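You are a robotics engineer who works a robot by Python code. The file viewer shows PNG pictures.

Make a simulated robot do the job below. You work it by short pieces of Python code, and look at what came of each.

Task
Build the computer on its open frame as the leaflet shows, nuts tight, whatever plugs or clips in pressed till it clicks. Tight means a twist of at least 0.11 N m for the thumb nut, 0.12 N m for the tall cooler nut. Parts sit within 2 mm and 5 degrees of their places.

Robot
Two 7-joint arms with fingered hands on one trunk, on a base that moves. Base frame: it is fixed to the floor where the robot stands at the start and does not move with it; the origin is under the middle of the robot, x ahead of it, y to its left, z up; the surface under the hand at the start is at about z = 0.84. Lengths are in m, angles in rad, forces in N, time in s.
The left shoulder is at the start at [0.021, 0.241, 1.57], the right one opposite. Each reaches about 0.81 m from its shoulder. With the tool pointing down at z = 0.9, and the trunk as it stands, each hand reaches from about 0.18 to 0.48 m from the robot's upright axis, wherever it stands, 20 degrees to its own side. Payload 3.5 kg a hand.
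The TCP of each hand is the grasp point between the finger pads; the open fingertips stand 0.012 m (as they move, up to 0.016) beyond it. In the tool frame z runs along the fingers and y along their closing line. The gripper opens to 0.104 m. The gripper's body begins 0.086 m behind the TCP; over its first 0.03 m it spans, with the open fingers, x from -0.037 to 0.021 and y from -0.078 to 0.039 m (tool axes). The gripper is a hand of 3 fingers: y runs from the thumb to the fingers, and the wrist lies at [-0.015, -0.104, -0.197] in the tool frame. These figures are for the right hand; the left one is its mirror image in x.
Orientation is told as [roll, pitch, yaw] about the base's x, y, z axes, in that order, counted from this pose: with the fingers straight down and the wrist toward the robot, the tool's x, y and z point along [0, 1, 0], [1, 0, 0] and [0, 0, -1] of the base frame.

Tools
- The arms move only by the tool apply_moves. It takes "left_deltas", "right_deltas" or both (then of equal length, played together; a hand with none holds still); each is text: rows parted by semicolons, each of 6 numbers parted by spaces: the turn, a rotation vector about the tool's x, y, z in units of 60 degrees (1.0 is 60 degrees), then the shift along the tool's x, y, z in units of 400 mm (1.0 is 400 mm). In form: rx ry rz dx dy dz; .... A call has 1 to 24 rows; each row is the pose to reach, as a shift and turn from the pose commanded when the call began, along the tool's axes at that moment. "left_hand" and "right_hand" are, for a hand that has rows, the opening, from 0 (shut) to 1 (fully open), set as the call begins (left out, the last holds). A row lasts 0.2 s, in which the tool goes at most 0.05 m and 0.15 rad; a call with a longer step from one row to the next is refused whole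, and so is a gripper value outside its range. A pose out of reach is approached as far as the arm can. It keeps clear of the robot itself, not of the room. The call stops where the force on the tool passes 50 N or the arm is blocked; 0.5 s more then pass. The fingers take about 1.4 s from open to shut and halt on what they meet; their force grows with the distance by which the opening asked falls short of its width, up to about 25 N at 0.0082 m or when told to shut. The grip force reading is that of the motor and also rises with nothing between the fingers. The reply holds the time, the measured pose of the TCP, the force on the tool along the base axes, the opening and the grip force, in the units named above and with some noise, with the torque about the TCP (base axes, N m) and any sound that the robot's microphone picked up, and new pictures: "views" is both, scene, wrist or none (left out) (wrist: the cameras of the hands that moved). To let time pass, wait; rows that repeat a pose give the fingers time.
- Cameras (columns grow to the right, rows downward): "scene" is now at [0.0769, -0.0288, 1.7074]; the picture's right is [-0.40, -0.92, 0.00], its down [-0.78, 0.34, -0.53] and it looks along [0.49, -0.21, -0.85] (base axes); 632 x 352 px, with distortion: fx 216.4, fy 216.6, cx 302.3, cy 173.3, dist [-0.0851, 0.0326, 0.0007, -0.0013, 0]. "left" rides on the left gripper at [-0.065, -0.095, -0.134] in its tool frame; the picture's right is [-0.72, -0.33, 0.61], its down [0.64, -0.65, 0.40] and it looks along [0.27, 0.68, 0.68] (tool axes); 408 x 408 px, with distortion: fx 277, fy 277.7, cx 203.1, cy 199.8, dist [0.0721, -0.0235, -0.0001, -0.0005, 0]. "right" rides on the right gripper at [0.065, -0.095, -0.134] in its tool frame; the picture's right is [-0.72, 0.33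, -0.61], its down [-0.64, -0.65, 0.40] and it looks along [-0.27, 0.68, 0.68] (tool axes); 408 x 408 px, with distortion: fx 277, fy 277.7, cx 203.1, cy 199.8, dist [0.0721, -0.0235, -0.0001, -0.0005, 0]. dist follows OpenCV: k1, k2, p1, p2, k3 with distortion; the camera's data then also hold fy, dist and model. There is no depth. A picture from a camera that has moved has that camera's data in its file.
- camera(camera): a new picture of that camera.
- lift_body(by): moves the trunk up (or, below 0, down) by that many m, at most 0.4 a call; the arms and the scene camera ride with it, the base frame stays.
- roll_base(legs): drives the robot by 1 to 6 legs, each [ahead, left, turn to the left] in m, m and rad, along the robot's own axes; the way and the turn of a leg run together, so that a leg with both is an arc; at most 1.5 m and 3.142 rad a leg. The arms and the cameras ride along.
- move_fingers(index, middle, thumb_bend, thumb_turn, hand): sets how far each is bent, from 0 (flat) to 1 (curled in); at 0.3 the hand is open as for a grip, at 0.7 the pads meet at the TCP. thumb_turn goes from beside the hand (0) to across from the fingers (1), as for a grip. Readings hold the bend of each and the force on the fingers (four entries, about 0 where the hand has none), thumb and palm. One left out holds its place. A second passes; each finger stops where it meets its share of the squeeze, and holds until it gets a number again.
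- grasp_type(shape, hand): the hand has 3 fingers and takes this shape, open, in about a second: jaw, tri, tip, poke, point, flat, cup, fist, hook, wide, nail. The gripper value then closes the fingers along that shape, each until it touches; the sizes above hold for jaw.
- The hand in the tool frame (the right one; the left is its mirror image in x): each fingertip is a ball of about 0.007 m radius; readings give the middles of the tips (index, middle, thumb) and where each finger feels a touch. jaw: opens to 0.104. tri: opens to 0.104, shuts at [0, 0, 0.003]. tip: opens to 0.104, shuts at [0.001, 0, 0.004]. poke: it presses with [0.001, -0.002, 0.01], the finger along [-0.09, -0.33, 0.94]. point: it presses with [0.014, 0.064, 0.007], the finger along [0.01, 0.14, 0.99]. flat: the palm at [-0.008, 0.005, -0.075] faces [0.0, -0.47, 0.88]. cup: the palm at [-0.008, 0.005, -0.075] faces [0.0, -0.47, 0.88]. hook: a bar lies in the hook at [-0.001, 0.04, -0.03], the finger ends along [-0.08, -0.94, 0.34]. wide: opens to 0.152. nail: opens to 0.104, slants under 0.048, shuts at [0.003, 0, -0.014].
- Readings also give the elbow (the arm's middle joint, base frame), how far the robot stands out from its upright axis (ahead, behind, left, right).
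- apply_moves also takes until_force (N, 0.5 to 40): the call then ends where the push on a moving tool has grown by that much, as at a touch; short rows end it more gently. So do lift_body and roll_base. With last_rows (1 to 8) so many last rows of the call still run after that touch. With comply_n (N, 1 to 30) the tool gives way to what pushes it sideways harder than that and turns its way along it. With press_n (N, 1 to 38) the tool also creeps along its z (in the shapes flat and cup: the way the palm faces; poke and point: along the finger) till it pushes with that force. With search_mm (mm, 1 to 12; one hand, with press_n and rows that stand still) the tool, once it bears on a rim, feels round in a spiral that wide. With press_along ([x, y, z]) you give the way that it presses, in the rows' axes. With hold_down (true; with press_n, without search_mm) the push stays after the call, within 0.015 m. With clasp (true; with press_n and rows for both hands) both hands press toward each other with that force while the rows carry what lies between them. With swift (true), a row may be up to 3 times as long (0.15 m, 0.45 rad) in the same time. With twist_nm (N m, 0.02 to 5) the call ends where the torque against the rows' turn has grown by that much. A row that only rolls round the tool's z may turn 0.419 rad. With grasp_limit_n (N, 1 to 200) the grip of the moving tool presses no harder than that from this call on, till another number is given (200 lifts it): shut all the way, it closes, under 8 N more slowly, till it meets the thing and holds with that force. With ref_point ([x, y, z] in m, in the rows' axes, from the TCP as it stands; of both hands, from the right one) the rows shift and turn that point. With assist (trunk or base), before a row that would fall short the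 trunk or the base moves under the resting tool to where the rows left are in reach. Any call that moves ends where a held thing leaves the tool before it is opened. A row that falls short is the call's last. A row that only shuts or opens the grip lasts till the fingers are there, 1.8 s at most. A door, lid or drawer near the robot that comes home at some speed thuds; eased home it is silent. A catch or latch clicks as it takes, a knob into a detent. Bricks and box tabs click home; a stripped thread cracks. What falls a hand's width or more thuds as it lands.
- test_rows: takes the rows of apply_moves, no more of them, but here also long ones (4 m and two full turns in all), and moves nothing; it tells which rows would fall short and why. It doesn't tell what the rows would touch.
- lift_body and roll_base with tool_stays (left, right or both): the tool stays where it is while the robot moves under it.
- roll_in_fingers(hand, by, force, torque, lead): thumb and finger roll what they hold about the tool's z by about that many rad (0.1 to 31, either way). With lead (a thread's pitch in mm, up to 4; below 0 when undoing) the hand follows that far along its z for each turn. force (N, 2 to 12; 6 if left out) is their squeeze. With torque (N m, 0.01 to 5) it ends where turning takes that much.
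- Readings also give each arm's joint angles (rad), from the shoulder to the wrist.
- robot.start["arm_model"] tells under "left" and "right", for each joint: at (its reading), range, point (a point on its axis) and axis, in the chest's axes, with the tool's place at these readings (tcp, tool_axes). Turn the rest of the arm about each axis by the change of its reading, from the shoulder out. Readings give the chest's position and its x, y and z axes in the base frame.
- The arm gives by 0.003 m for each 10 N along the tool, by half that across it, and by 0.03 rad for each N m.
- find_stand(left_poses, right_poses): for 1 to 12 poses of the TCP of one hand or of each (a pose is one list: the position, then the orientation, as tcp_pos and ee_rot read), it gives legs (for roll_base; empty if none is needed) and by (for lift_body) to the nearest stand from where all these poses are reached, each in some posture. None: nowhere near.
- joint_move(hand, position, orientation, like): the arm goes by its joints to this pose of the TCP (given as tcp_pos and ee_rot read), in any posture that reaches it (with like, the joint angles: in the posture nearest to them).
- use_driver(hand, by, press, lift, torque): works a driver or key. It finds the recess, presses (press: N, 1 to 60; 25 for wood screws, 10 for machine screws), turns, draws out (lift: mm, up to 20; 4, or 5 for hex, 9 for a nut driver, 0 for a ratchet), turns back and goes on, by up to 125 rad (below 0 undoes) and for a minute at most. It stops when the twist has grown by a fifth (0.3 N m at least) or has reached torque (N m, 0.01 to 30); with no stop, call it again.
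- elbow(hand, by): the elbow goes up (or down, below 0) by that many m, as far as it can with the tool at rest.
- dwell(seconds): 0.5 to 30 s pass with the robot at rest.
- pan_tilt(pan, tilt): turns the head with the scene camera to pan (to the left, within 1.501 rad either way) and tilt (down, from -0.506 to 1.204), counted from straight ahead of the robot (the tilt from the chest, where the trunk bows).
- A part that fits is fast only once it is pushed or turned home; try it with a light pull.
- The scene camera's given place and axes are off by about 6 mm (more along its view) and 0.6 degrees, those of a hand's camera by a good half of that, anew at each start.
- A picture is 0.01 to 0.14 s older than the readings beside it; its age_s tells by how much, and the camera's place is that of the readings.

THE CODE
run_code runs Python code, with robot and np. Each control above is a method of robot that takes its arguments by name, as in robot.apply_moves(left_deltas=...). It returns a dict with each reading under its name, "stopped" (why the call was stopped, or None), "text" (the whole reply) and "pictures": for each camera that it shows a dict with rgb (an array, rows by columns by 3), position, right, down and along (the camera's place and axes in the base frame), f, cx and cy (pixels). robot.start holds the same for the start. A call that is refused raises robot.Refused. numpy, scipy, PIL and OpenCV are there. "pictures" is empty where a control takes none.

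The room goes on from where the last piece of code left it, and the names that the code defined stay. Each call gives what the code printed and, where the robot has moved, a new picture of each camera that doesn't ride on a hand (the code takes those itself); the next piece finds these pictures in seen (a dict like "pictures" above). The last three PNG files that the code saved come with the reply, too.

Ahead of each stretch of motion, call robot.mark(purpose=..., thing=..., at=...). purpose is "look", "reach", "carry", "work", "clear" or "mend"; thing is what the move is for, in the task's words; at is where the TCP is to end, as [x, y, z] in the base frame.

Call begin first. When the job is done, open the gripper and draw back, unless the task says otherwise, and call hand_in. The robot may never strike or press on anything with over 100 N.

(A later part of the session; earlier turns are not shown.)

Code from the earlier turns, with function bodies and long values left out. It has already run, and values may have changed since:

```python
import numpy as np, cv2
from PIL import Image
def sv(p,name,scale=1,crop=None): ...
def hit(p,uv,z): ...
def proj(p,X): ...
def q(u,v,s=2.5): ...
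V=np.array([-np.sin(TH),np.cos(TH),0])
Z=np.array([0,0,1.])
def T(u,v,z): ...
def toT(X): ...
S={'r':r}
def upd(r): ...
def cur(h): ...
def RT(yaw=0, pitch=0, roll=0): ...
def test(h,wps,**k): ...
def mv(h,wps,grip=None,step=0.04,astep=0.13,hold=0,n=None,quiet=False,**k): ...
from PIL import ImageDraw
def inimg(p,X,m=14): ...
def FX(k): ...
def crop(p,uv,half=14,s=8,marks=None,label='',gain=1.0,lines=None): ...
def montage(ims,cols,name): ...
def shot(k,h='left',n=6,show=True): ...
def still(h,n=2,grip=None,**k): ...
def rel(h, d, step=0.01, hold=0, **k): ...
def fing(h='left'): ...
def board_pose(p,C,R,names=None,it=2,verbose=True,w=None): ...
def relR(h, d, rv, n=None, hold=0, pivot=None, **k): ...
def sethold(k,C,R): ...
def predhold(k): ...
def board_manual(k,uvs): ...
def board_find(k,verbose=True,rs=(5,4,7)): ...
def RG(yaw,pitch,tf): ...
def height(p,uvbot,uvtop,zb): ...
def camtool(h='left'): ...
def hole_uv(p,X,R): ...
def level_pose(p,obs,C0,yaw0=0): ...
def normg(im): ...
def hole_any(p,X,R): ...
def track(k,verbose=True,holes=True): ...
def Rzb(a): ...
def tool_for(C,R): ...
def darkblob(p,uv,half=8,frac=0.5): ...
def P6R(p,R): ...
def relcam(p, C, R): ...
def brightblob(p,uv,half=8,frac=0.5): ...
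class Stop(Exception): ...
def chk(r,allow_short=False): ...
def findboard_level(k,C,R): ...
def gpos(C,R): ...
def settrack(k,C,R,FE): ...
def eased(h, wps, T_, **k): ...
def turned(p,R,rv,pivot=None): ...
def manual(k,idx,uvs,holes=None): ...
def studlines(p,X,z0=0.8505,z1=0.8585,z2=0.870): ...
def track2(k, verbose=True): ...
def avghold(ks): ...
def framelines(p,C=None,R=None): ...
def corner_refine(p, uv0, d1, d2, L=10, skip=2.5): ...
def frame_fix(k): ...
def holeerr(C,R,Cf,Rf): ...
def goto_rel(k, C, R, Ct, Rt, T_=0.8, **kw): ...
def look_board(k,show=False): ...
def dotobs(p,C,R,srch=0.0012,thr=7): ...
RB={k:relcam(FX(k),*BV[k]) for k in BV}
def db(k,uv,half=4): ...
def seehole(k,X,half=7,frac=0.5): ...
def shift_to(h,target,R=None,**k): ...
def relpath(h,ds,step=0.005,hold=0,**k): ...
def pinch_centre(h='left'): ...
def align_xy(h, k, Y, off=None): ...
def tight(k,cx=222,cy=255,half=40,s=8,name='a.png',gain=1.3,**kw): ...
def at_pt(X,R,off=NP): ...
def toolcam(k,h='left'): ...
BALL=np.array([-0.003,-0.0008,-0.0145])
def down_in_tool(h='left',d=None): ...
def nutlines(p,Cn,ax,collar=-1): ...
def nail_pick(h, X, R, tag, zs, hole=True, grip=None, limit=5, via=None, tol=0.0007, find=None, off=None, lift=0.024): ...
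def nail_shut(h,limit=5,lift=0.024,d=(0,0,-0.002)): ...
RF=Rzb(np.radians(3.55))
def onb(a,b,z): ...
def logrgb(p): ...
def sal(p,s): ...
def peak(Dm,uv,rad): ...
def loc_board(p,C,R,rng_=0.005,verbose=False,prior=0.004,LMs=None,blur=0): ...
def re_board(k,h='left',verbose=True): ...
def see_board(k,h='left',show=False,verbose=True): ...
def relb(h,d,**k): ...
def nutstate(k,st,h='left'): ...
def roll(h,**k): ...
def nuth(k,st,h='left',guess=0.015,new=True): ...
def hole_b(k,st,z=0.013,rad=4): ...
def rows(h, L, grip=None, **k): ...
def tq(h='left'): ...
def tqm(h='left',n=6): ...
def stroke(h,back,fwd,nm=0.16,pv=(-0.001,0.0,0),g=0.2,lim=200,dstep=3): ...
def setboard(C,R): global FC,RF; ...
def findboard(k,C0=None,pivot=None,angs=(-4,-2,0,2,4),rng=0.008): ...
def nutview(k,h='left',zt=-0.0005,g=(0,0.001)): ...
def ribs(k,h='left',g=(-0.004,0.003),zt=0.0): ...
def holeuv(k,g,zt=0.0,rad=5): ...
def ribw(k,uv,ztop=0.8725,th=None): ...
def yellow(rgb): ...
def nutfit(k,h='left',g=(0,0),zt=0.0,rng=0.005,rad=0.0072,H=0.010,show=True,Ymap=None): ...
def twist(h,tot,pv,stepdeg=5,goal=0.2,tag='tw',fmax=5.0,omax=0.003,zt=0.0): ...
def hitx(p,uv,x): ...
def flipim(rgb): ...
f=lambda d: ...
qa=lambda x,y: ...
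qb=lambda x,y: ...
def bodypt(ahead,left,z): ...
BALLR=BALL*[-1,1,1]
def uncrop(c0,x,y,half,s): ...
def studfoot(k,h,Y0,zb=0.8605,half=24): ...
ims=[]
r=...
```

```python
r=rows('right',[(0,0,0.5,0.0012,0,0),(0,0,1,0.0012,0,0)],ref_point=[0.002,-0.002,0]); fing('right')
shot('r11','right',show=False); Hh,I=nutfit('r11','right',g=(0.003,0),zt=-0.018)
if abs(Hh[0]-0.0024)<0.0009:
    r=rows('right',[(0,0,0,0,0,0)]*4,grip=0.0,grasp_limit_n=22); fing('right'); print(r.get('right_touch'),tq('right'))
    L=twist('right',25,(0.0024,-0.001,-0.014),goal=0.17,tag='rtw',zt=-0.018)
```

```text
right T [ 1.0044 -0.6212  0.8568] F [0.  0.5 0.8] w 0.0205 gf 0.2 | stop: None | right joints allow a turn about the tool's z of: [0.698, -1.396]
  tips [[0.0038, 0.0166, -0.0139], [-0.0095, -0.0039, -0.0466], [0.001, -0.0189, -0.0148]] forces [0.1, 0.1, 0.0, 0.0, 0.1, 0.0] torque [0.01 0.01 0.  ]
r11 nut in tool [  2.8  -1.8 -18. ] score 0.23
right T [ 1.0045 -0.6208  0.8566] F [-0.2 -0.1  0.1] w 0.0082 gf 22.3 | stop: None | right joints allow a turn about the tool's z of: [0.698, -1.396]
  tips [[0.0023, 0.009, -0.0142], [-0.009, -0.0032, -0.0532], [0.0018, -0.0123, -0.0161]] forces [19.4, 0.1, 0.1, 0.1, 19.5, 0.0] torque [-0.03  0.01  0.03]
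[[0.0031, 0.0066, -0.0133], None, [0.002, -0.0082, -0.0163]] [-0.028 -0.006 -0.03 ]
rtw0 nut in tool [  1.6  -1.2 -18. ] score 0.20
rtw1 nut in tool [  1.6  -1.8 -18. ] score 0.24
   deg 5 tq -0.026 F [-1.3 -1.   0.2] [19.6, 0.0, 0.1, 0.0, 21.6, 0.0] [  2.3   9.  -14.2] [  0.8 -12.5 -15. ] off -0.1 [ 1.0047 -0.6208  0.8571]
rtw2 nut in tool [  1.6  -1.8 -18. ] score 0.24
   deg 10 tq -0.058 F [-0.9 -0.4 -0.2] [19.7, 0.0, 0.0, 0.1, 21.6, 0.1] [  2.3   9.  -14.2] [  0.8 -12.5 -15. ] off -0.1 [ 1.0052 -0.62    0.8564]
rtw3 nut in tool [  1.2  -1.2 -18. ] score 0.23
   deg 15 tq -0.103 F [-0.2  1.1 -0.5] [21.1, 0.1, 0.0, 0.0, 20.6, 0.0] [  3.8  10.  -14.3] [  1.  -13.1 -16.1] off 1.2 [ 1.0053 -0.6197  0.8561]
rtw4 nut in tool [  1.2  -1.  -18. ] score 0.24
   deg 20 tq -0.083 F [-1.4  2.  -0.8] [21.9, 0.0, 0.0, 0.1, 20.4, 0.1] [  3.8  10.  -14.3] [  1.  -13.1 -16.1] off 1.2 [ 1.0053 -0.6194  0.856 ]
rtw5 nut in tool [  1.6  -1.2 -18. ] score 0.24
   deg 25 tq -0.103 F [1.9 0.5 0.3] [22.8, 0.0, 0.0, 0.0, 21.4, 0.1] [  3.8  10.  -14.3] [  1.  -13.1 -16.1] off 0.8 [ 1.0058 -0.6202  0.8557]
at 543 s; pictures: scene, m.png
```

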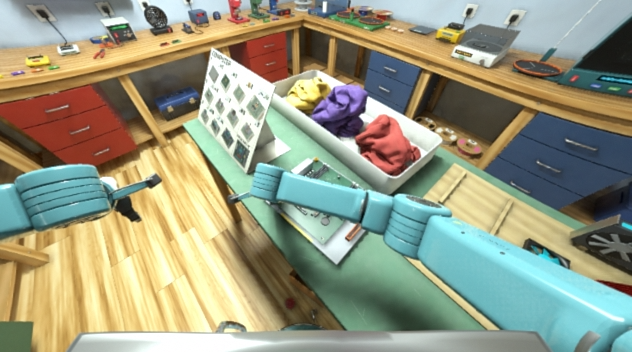

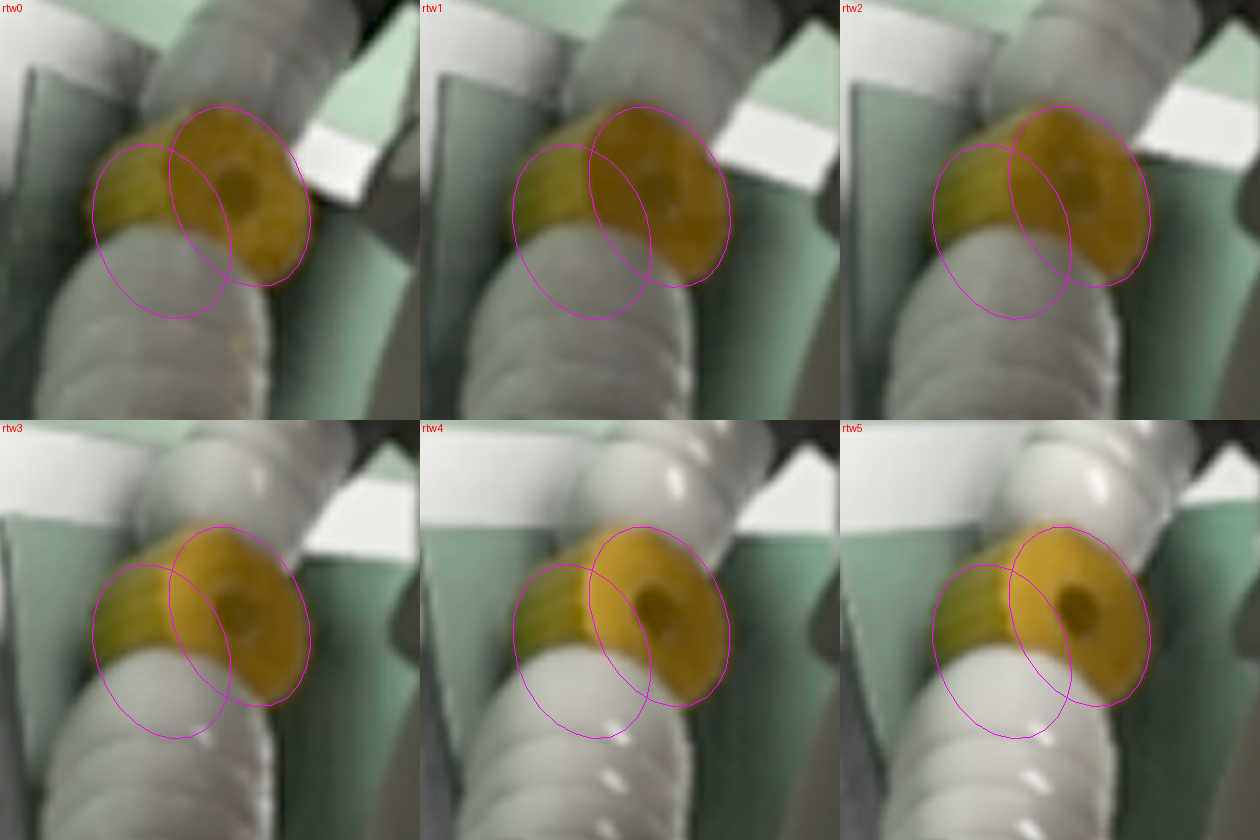

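```python
def ribt(k,h,Hh,th):
    pc=toolcam(k,h); th=np.radians(th); zz=np.arange(0.0015,0.0086,0.0005)
    P=np.array([[Hh+[0.0072*np.cos(t),0.0072*np.sin(t),z] for t in th] for z in zz])
    U_=proj(pc,P.reshape(-1,3)).reshape(len(zz),len(th),2).astype(np.float32)
    im=np.clip(cv2.remap(pc['rgb'].astype(np.float32),U_[...,0],U_[...,1],cv2.INTER_CUBIC),0,255)
    g_=np.log(im[...,0]+im[...,1]+10); hp=g_-cv2.GaussianBlur(g_,(0,0),sigmaX=7,sigmaY=0.1)
    I=Image.fromarray(cv2.resize(np.clip(128+hp[...,None]*2500*np.ones(3),0,255).astype(np.uint8),None,fx=8,fy=5)); d=ImageDraw.Draw(I); d.text((2,2),k,fill=(255,0,0)); d.line([(0,74),(1900,74)],fill=(255,0,0)); return I
def ribstack(keys,h,zt,g):
    ims=[]
    for k in keys:
        Hh,_=nutfit(k,h,g=g,zt=zt,show=False,rng=0.004); ims.append(ribt(k,h,Hh,np.arange(-60,40,1.0) if h=='right' else np.arange(140,240,1.0)))
    montage(ims,1,'m.png')
ribstack(['rtw%d'%i for i in range(6)],'right',-0.018,(0.002,-0.001))
```

```text
rtw0 nut in tool [  1.6  -1.2 -18. ] score 0.21
rtw1 nut in tool [  1.6  -1.8 -18. ] score 0.23
rtw2 nut in tool [  1.6  -1.8 -18. ] score 0.24
rtw3 nut in tool [  1.2  -1.2 -18. ] score 0.23
rtw4 nut in tool [  1.2  -1.  -18. ] score 0.24
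rtw5 nut in tool [  1.6  -1.2 -18. ] score 0.24
at 543 s; pictures: m.png
```

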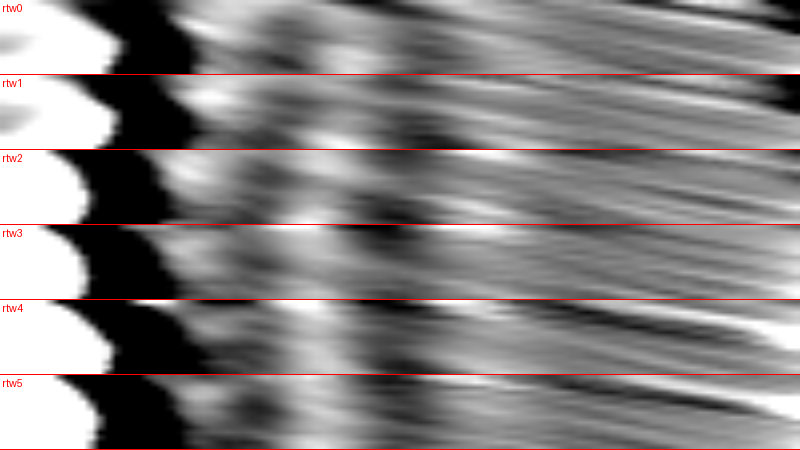

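```python
print(S['r']['right_joint angles'])
r_=robot.test_rows(right_deltas=';'.join('0 0 %.4f 0 0 0'%(5*(i+1)/60) for i in range(8))); print(r_['text'])
```

```text
[0.995, -0.079, -1.356, 1.278, 0.241, -1.388, 1.278]
every row is in reach
right fingertips at the last pose, as now bent (base frame): [[0.731, -0.921, 0.869], [0.745, -0.911, 0.914], [0.754, -0.922, 0.871]]
at 543 s; pictures: scene
```

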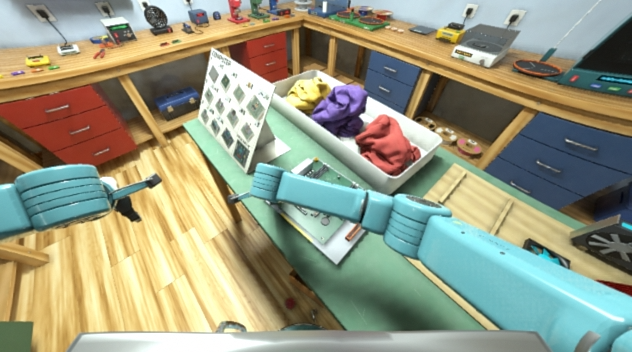

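```python
L=twist('right',35,(0.0018,-0.001,-0.014),stepdeg=7,goal=0.17,tag='rtw',zt=-0.018)
ribstack(['rtw%d'%i for i in range(len(L)+1)],'right',-0.018,(0.002,-0.001))
```

```text
rtw0 nut in tool [  1.6  -1.  -18. ] score 0.24
rtw1 nut in tool [  1.4  -1.  -18. ] score 0.24
   deg 7 tq -0.095 F [ 0.4  2.5 -1.1] [24.1, 0.1, 0.1, 0.0, 20.9, 0.0] [  3.8  10.  -14.3] [  1.  -13.1 -16.1] off 1.0 [ 1.0059 -0.6198  0.8557]
rtw2 nut in tool [  1.4  -1.2 -18. ] score 0.24
   deg 14 tq -0.151 F [ 2.1 -0.5  0.1] [24.8, 0.0, 0.0, 0.0, 24.1, 0.1] [  3.8  10.  -14.3] [  1.  -13.1 -16.1] off 1.0 [ 1.0061 -0.6198  0.8557]
rtw3 nut in tool [ -1.4  -0.4 -18. ] score 0.21
   deg 21 tq -0.067 F [4.1 1.7 1. ] [19.2, 0.0, 0.0, 0.1, 15.8, 0.0] [  4.9   9.2 -14.2] [  4.7 -11.7 -16.5] off 6.2 [ 1.0072 -0.6198  0.8556]
rtw0 nut in tool [  1.6  -1.2 -18. ] score 0.24
rtw1 nut in tool [  1.4  -1.  -18. ] score 0.24
rtw2 nut in tool [  1.4  -1.2 -18. ] score 0.24
rtw3 nut in tool [ -1.4  -0.4 -18. ] score 0.21
at 545 s; pictures: scene, m.png
```

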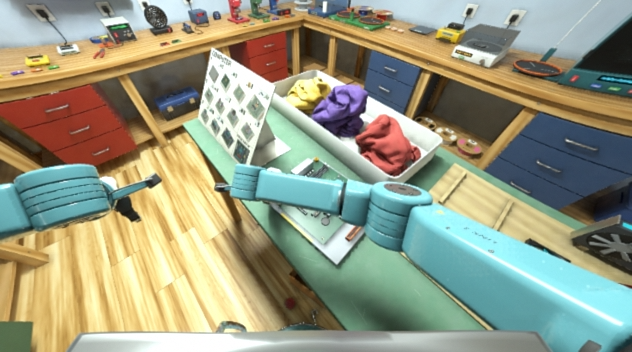

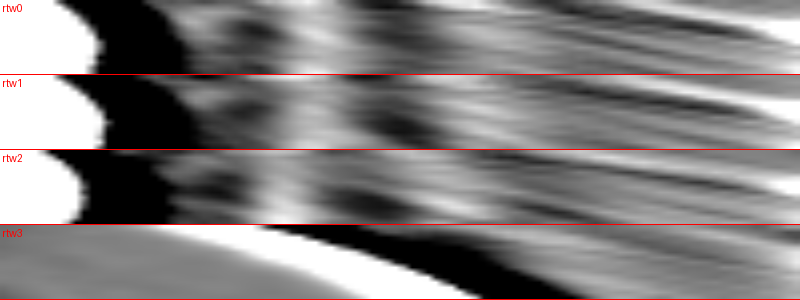

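```python
def regrip(h,back,pv,zt,tag,g=0.2):
    n=int(np.ceil(back/13))
    r=rows(h,[(0,0,0,0,0,0)]*2+[(0,0,-(back+4)*(i+1)/n,0,0,0) for i in range(n)]+[(0,0,-back-2,0,0,0),(0,0,-back,0,0,0)],grip=g,ref_point=list(pv)); chk(r)
    return centre(h,pv,zt,tag)
def centre(h,pv,zt,tag,tol=0.0008,tries=3,dz=0.0):
    for i in range(tries+1):
        shot(tag,h,show=False); Hh,I=nutfit(tag,h,g=pv[:2],zt=zt,rng=0.007); e=Hh[:2]-np.array(pv[:2])
        if (abs(e[0])<tol and abs(e[1])<0.002) or i==tries: break
        g_=0.75; r=rows(h,[(0,0,0.5,g_*e[0],g_*e[1],dz),(0,0,1,g_*e[0],g_*e[1],dz)],ref_point=list(pv)); dz=0
    return e
PVN=(0.0021,-0.0013,-0.014)
e=regrip('right',38,PVN,-0.018,'r12'); fing('right')
```

```text
right T [ 1.0062 -0.6194  0.8552] F [0.1 0.3 0.7] w 0.0217 gf 0.1 | stop: None | right joints allow a turn about the tool's z of: [1.047, -1.571]
r12 nut in tool [  0.9  -0.7 -18. ] score 0.23
right T [ 1.0045 -0.6217  0.8555] F [-0.4 -0.7 -0.7] w 0.0217 gf 0.0 | stop: None | right joints allow a turn about the tool's z of: [1.047, -1.571]
r12 nut in tool [  1.3  -1.7 -18. ] score 0.23
right T [ 1.0038 -0.6198  0.855 ] F [ 0.3 -0.4  0.4] w 0.0217 gf 0.2 | stop: None | right joints allow a turn about the tool's z of: [0.873, -1.571]
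r12 nut in tool [  2.7  -1.5 -18. ] score 0.25
  tips [[0.0033, 0.0178, -0.0141], [-0.0091, -0.0048, -0.0473], [0.0026, -0.019, -0.0149]] forces [0.0, 0.0, 0.0, 0.1, 0.0, 0.0] torque [ 0.01  0.01 -0.01]
at 550 s; pictures: scene, m.png
```

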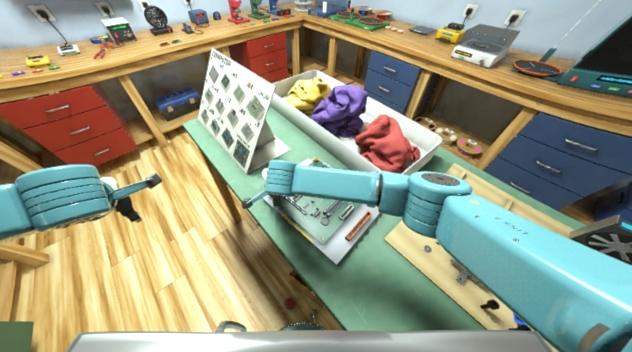

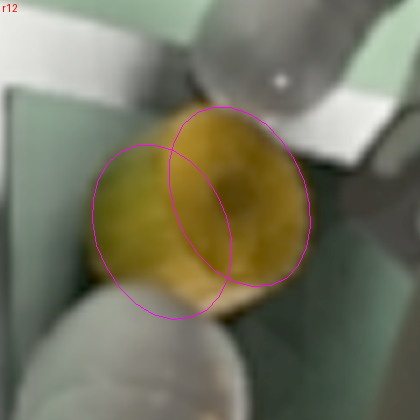

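```python
def twist(h,tot,pv,stepdeg=5,goal=0.14,tag='tw',fmax=5.0,omax=0.0025,zt=0.0,**fk):
    done=0; L=[]
    shot(tag+'0',h,n=4,show=False)
    while done<tot-1e-6:
        r=upd(robot.apply_moves(**{h+'_deltas':'0 0 %.5f 0 0 0;0 0 %.5f 0 0 0'%(stepdeg/120,stepdeg/60)},ref_point=list(pv))); done+=stepdeg
        t=tq(h); F=cur(h)[1].T@np.array(r[h+'_wrist_force']); tn=t[2]-(pv[0]*F[1]-pv[1]*F[0]); L.append(-tn); tp=np.array(r[h+'_fingertips'])
        k=tag+str(len(L)); shot(k,h,n=4,show=False); Hh,I=nutfit(k,h,g=pv[:2],zt=zt,show=False,rng=0.004,**fk); off=(tp[0,0]+tp[2,0])/2-Hh[0]
        print('   deg',done,'tq %.3f'%tn,t,'F',F.round(1),r[h+'_finger forces'],(tp[0]*1e3).round(1),(tp[2]*1e3).round(1),'off %.1f'%(off*1e3),[l for l in r['text'].split('\n') if 'sound' in l or 'heard' in l])
        if r['stopped'] or (len(L)>1 and np.mean(L[-2:])>goal) or L[-1]>0.2 or abs(F[0])>fmax or abs(off)>omax: break
    return L
r=rows('right',[(0,0,0,0,0,0)]*4,grip=0.0,grasp_limit_n=23); fing('right'); print(r.get('right_touch'),tq('right'))
L=twist('right',40,PVN,tag='rtw',zt=-0.018)
ribstack(['rtw%d'%i for i in range(len(L)+1)],'right',-0.018,(0.002,-0.001))
```

```text
right T [ 1.0036 -0.6195  0.855 ] F [-0.2  2.1  0.3] w 0.0078 gf 23.1 | stop: None | right joints allow a turn about the tool's z of: [0.873, -1.571]
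  tips [[0.0041, 0.0087, -0.0141], [-0.0074, -0.0027, -0.0535], [0.0029, -0.0139, -0.0146]] forces [18.7, 0.0, 0.0, 0.0, 20.7, 0.0] torque [-0.02  0.05 -0.08]
[[0.0046, 0.0053, -0.0148], None, [0.0023, -0.0087, -0.0151]] [-0.034 -0.037  0.08 ]
rtw1 nut in tool [  2.7  -1.5 -18. ] score 0.24
   deg 5 tq 0.047 [-0.049  0.009  0.04 ] F [-2.2 -1.9 -0.1] [19.5, 0.0, 0.0, 0.1, 21.8, 0.0] [  4.1   8.7 -14.1] [  2.8 -13.  -14.9] off 0.7 []
rtw2 nut in tool [  2.1  -1.5 -18. ] score 0.25
   deg 10 tq 0.014 [-0.054  0.021  0.009] F [-2.2 -1.2 -0. ] [19.7, 0.0, 0.1, 0.0, 21.7, 0.0] [  4.1   8.7 -14.1] [  1.5 -12.8 -14.8] off 0.7 []
rtw3 nut in tool [  2.1  -1.7 -18. ] score 0.25
   deg 15 tq -0.064 [-0.019  0.011 -0.07 ] F [-1.3 -1.9  0.4] [20.1, 0.0, 0.1, 0.0, 21.2, 0.0] [  4.1   8.7 -14.1] [  0.  -12.5 -14.7] off -0.1 []
rtw4 nut in tool [  1.9  -1.5 -18. ] score 0.24
   deg 20 tq -0.030 [ 0.004  0.014 -0.03 ] F [-0.2  0.1 -0.1] [21.1, 0.0, 0.0, 0.0, 21.7, 0.1] [  4.1   8.7 -14.1] [  0.  -12.8 -14.5] off 0.1 []
rtw5 nut in tool [  1.5  -1.7 -18. ] score 0.24
   deg 25 tq -0.083 [-0.035  0.007 -0.09 ] F [-1.1 -2.6  0.9] [21.5, 0.0, 0.0, 0.0, 24.3, 0.0] [  4.1   8.7 -14.1] [  0.  -12.8 -14.5] off 0.5 []
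rtw6 nut in tool [  1.5  -2.1 -18. ] score 0.24
   deg 30 tq -0.144 [-0.085  0.067 -0.15 ] F [-1.1 -2.1 -0.6] [24.1, 0.1, 0.1, 0.1, 26.0, 0.0] [  2.7   9.3 -14.2] [ -0.5 -12.1 -15.3] off -0.4 []
rtw7 nut in tool [  1.5  -2.1 -18. ] score 0.25
   deg 35 tq -0.169 [-0.072  0.004 -0.17 ] F [ 0.6 -0.9  0.2] [26.9, 0.0, 0.0, 0.0, 26.6, 0.0] [  2.7   9.3 -14.2] [ -0.5 -12.1 -15.3] off -0.4 []
rtw0 nut in tool [  3.   -1.6 -18. ] score 0.23
rtw1 nut in tool [  2.8  -1.6 -18. ] score 0.24
rtw2 nut in tool [  2.2  -1.6 -18. ] score 0.25
rtw3 nut in tool [  2.   -1.6 -18. ] score 0.25
rtw4 nut in tool [  1.8  -1.4 -18. ] score 0.24
rtw5 nut in tool [  1.4  -1.6 -18. ] score 0.24
rtw6 nut in tool [  1.4  -2.2 -18. ] score 0.24
rtw7 nut in tool [  1.6  -2.  -18. ] score 0.25
at 556 s; pictures: scene, m.png
```

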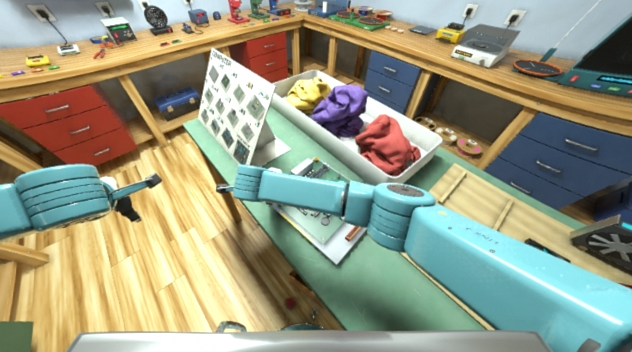

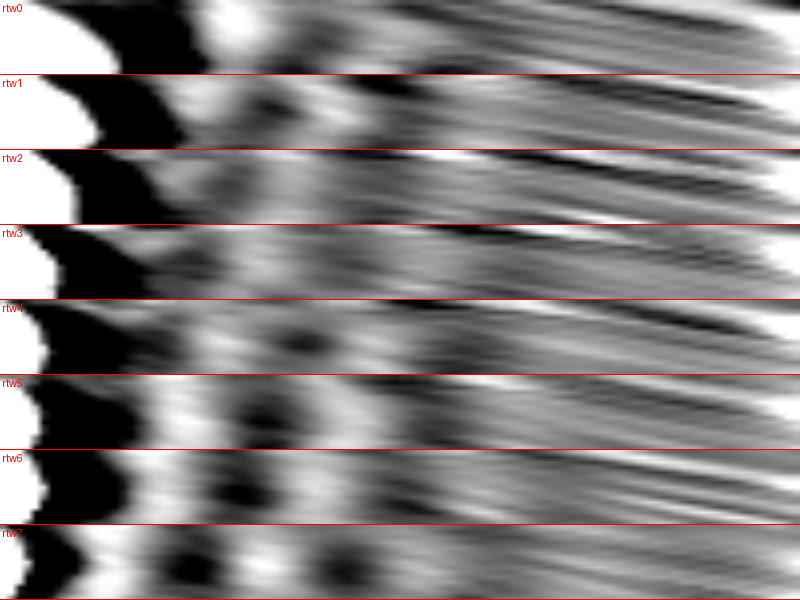

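```python
X4=T(0.6115,0.2015,0.8585); R4=RT(0)
p,R=cur('right')
robot.mark(purpose='clear',thing='thumb nut',at=[float(x) for x in p+0.05*Z])
r=rows('right',[(0,0,-2,0,0,0),(0,0,-3,0,0,0),(0,0,-3,0,0,-0.004),(0,0,-4,0,0,-0.02)],grip=0.27,ref_point=list(PVN))
w=[(T(0.985,-0.59,0.915),RT(42)),(T(0.87,-0.43,0.93),RT(50)),(T(0.76,-0.27,0.935),RT(38)),(T(0.68,-0.05,0.945),RT(18)),(T(0.625,0.13,0.95),RT(4)),(T(0.612,0.205,0.945),R4),at_pt(X4+0.06*Z+0.003*V,R4,BALLR)]
r_=test('right',w+[at_pt(X4-0.006*Z,R4,BALLR)])
if 'every row' in r_['text']:
    robot.mark(purpose='reach',thing='thumb nut',at=[float(x) for x in at_pt(X4-0.006*Z,R4,BALLR)[0]])
    chk(mv('right',w,step=0.045,hold=1)); c=shot('r13','right'); print(toT(seehole('r13',X4,6)))
```

```text
right T [ 1.0046 -0.6184  0.8751] F [ 0.6 -0.9  0. ] w 0.0291 gf 0.0 | stop: None | right joints allow a turn about the tool's z of: [0.524, -2.094]
test right 24 every row is in reach
right fingertips at the last pose, as now bent (base frame): [[0.625, -0.005, 0.853], [0.653, -0.004, 0.889], [0.667, -0.019, 0.854]]
right T [0.6149 0.2042 0.9016] F [ 0.1  1.  -0.2] w 0.0283 gf 0.0 | stop: None | right joints allow a turn about the tool's z of: [2.793, -1.222]
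   err mm [ 4.2 -3.3 -2.4] deg 0.28
[0.6105 0.1996 0.8585]
at 562 s; pictures: scene, l.png
```

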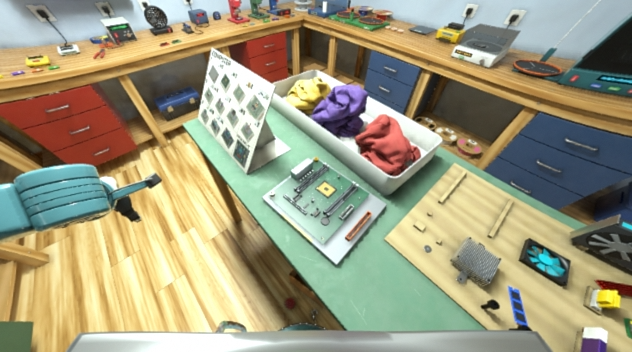

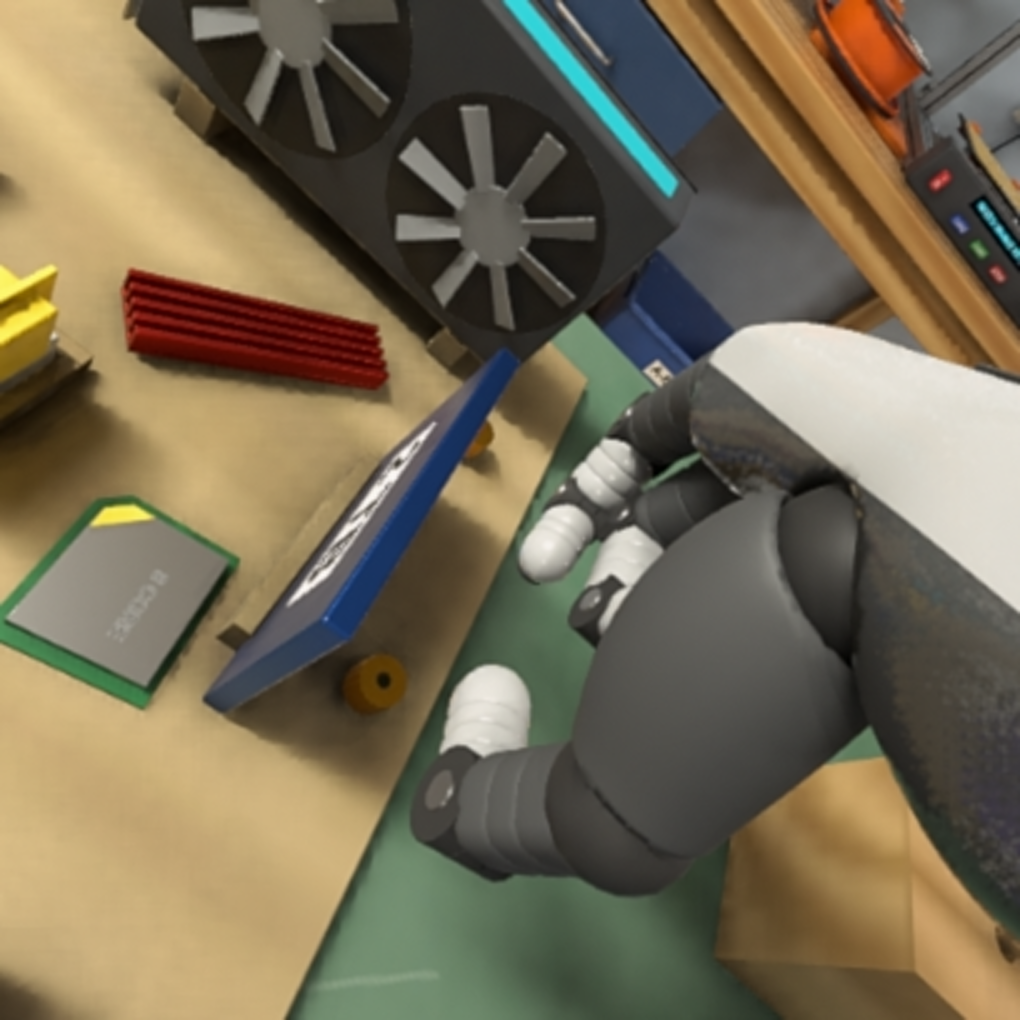

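```python
c=FX('r13'); print('drive right face',toT(hit(c,q(225,713),0.8478)),toT(hit(c,q(347,638),0.916)),toT(hit(c,q(519,361),0.916)))
Y=seehole('r13',X4,6)
def nail_down(h,Y,R,tag,zs=0.8455,B=None,via=()):
    B=(BALLR if h=='right' else BALL) if B is None else B
    Pq=at_pt(Y*[1,1,0]+(zs+0.0045+0.0077)*Z,R,B)[0]
    r=chk(mv(h,list(via)+[(Pq+0.022*Z,R)],step=0.02)); r=chk(mv(h,[(Pq,R)],step=0.007,hold=1,until_force=3)); fing(h)
    shot(tag,h,show=False); Y=seehole(tag,Y,5); d_=align_xy(h,tag,Y,B); print(toT(Y),d_*1e3)
    pc=toolcam(tag,h); montage([crop(pc,proj(pc,B),50,6,gain=1.3,marks=[proj(FX(tag),Y)])],1,'m.png'); return Y,d_
Y,d_=nail_down('right',Y,R4,'r14')
```

```text
drive right face [0.6431 0.1707 0.8478] [0.6443 0.1695 0.916 ] [0.5443 0.1698 0.916 ]
right T [0.6095 0.2042 0.8674] F [ 0.4 -0.4  0.1] w 0.0283 gf 0.0 | stop: None | right joints allow a turn about the tool's z of: [2.618, -1.047]
   err mm [-0.2  1.6  2.2] deg 0.39
right T [0.6091 0.2039 0.8449] F [ 0.4 -1.1  0.3] w 0.0283 gf 0.0 | stop: None | right joints allow a turn about the tool's z of: [2.443, -1.047]
   err mm [-0.6  1.3  1.7] deg 0.23
  tips [[0.0013, 0.021, -0.0138], [-0.0096, -0.0035, -0.0467], [0.001, -0.0218, -0.0155]] forces [0.0, 0.0, 0.0, 0.0, 0.1, 0.0] torque [-0.02  0.   -0.01]
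[0.6135 0.199  0.8585] [ 4.3513 -2.2525 -2.8421]
at 565 s; pictures: scene, m.png
```

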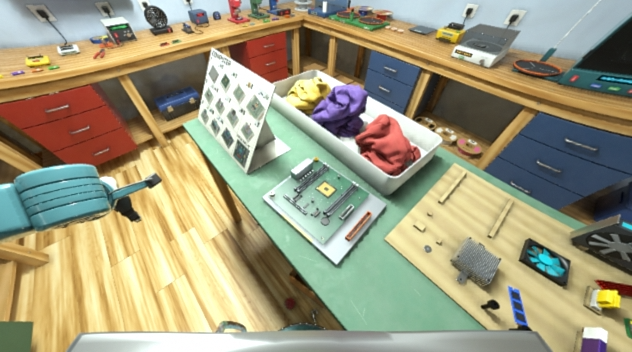

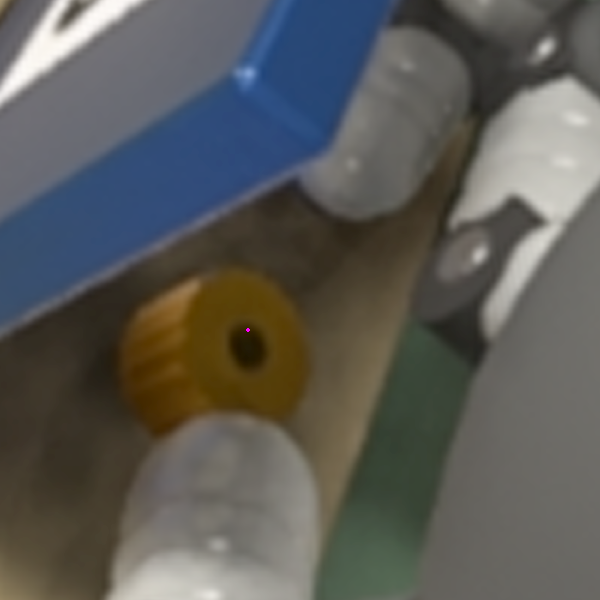

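```python
def holetool(k,h,g,zt,rad=5):
    pc=toolcam(k,h); uv=proj(pc,np.array([g[0],g[1],zt]))
    for i in range(3): uv=darkblob(pc,uv,rad if i==0 else 4)
    return hit(pc,uv,zt),uv
Y=seehole('r14',Y,5); Y=seehole('r14',Y,4); d_=align_xy('right','r14',Y,BALLR); print(d_*1e3)
r=rel('right',(0.75*d_[0],0.6*d_[1],-0.002),hold=5,step=0.003,press_n=2.5)
shot('r15','right',show=False); Hh,uv=holetool('r15','right',(0.003,-0.002),-0.019,7); print(Hh*1e3)
pc=toolcam('r15','right'); montage([crop(pc,proj(pc,BALLR),50,6,gain=1.3,marks=[uv])],1,'m.png')
```

```text
[ 5.9924 -1.6301 -2.8421]
right T [0.6137 0.2023 0.839 ] F [-0.9  1.5  2. ] w 0.0278 gf 0.1 | stop: None | right joints allow a turn about the tool's z of: [2.443, -1.047]
[  4.499   -3.8723 -19.    ]
at 567 s; pictures: scene, m.png
```

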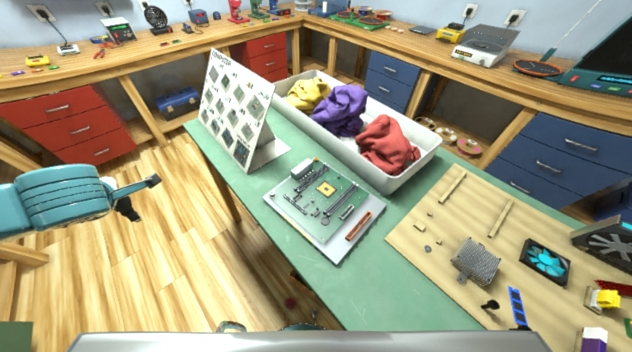

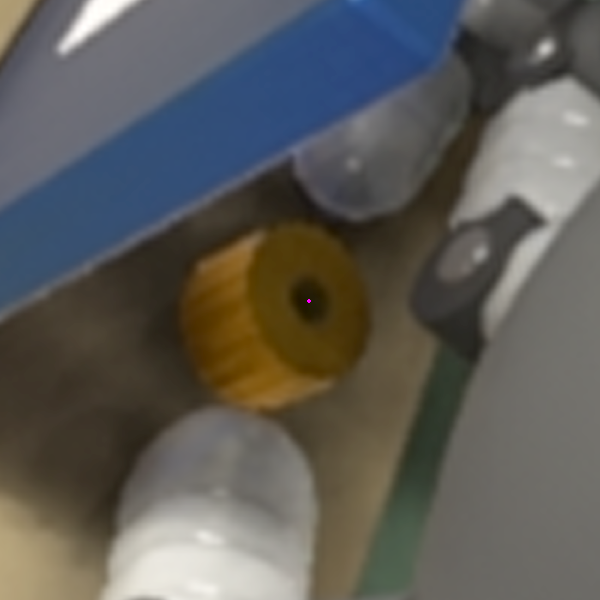

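```python
r=rows('right',[(0,0,0,0.0012,-0.001,-0.0008),(0,0,0,0.0015,-0.001,-0.0008),(0,0,0,0.0015,-0.001,0)])
shot('r16','right',show=False); Hh,uv=holetool('r16','right',(0.003,-0.002),-0.0185,7); print(Hh*1e3)
if abs(Hh[0]-0.0023)<0.0015:
    r=still('right',6,grip=0.0,grasp_limit_n=5,press_n=2.5); fing('right')
    r=chk(rel('right',(0,0.001,0.024),step=0.008,hold=1)); fing('right')
    shot('r17','right',show=False); Hh,uv=holetool('r17','right',(0.003,-0.002),-0.019,6); print(Hh*1e3)
    pc=toolcam('r17','right'); montage([crop(pc,proj(pc,BALLR),36,8,gain=1.3,marks=[uv],lines=nutlines(pc,Hh+0.005*Z,-Z)[:2])],1,'m.png')
```

```text
right T [0.6136 0.2025 0.8396] F [0.4 1.  2.4] w 0.0286 gf 0.1 | stop: None | right joints allow a turn about the tool's z of: [2.443, -1.047]
[  3.74    -2.7888 -18.5   ]
right T [0.6133 0.2002 0.8382] F [-0.6 -0.8  2.3] w 0.0104 gf 4.6 | stop: None | right joints allow a turn about the tool's z of: [2.443, -1.047]
  tips [[0.0034, 0.0111, -0.0137], [-0.0095, -0.0032, -0.0548], [0.003, -0.0141, -0.0157]] forces [6.7, 0.1, 0.0, 0.0, 4.5, 0.1] torque [ 0.    0.   -0.02]
right T [0.6121 0.2025 0.8617] F [-0.  -0.2 -1.4] w 0.0096 gf 4.9 | stop: None | right joints allow a turn about the tool's z of: [2.618, -1.047]
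  tips [[0.0034, 0.0111, -0.0137], [-0.009, -0.0035, -0.0567], [0.003, -0.0141, -0.0157]] forces [4.6, 0.0, 0.0, 0.0, 4.5, 0.1] torque [-0.    0.01 -0.02]
[  3.0643  -1.1919 -19.    ]
at 570 s; pictures: scene, m.png
```

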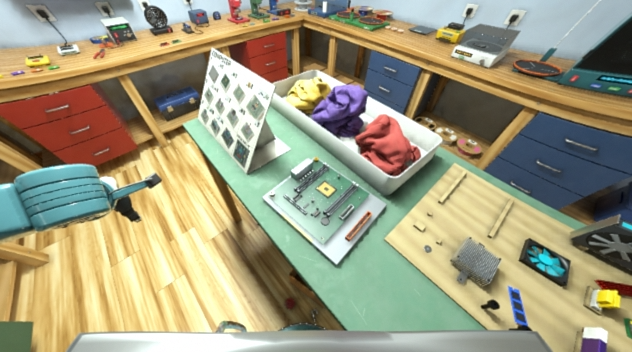

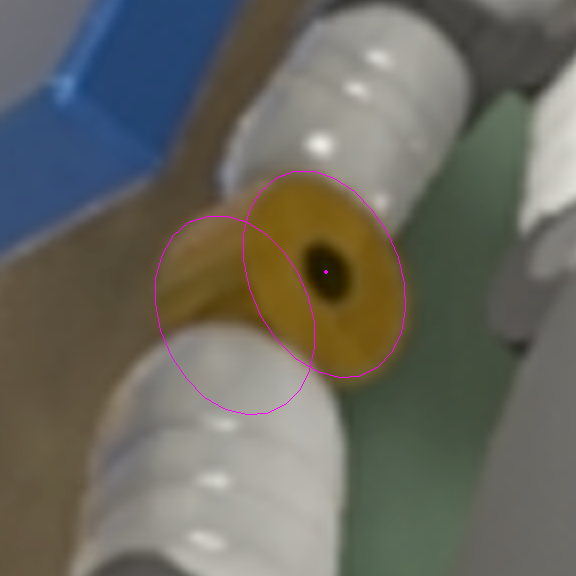

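```python
for k,p_ in RB.items():
    if k.startswith(('N1','r')) and k!='N1': continue
    print(k,(p_['position']*1e3).round(0),[n for n,X_ in (('BR',(-.07,.098,0)),('FR',(.098,.098,0)),('C',(-.035,0,0)),('FL',(.098,-.098,0)),('BL',(-.098,-.098,0))) if inimg(p_,np.array(X_),3)])
```

```text
B1 [  54. -190.  208.] ['BR', 'FR', 'C', 'FL', 'BL']
B2 [  56. -193.  196.] ['BR', 'FR', 'C', 'FL', 'BL']
B3 [  84. -190.  144.] ['BR', 'FR', 'C', 'FL', 'BL']
M1 [ 274. -121.  299.] ['BR', 'FR', 'C', 'FL', 'BL']
M2 [253.  61. 299.] ['BR', 'FR', 'C']
B9 [  84. -196.  138.] ['BR', 'FR', 'C', 'FL', 'BL']
B10 [-47. -61. 234.] ['C', 'FL', 'BL']
B11 [-45. -56. 188.] ['C', 'FL', 'BL']
B14 [-38. -66. 274.] ['C', 'FL', 'BL']
B16 [-32. -47. 182.] ['FL', 'BL']
G1 [189.  19. 248.] ['BR', 'C', 'FL', 'BL']
S1 [-106.   15.  150.] ['BL']
S2 [-106.   12.  137.] ['BL']
S3 [-106.   11.  136.] ['BL']
S4 [-107.   14.  134.] ['BL']
S5 [-106.   14.  132.] ['BL']
S6 [-106.   14.  132.] ['BL']
at 570 s; pictures: none, as the robot has not moved
```

```python
def boardcrop(k,name,scale=4):
    p_=RB[k]; uv=proj(p_,np.array([[a,b,z] for a in (-.115,.115) for b in (-.115,.115) for z in (0,.02)])); lo=np.clip(uv.min(0),0,407).astype(int); hi=np.clip(uv.max(0),0,408).astype(int)
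    sv(p_,name,scale,crop=(lo[0],lo[1],hi[0],hi[1])); print(k,lo,hi); return lo
boardcrop('B3','a.png'); boardcrop('G1','b.png'); boardcrop('M2','c.png',5)
```

```text
B3 [101   3] [408 373]
G1 [157  70] [408 366]
M2 [ 82 284] [277 408]
at 570 s; pictures: a.png, b.png, c.png
```

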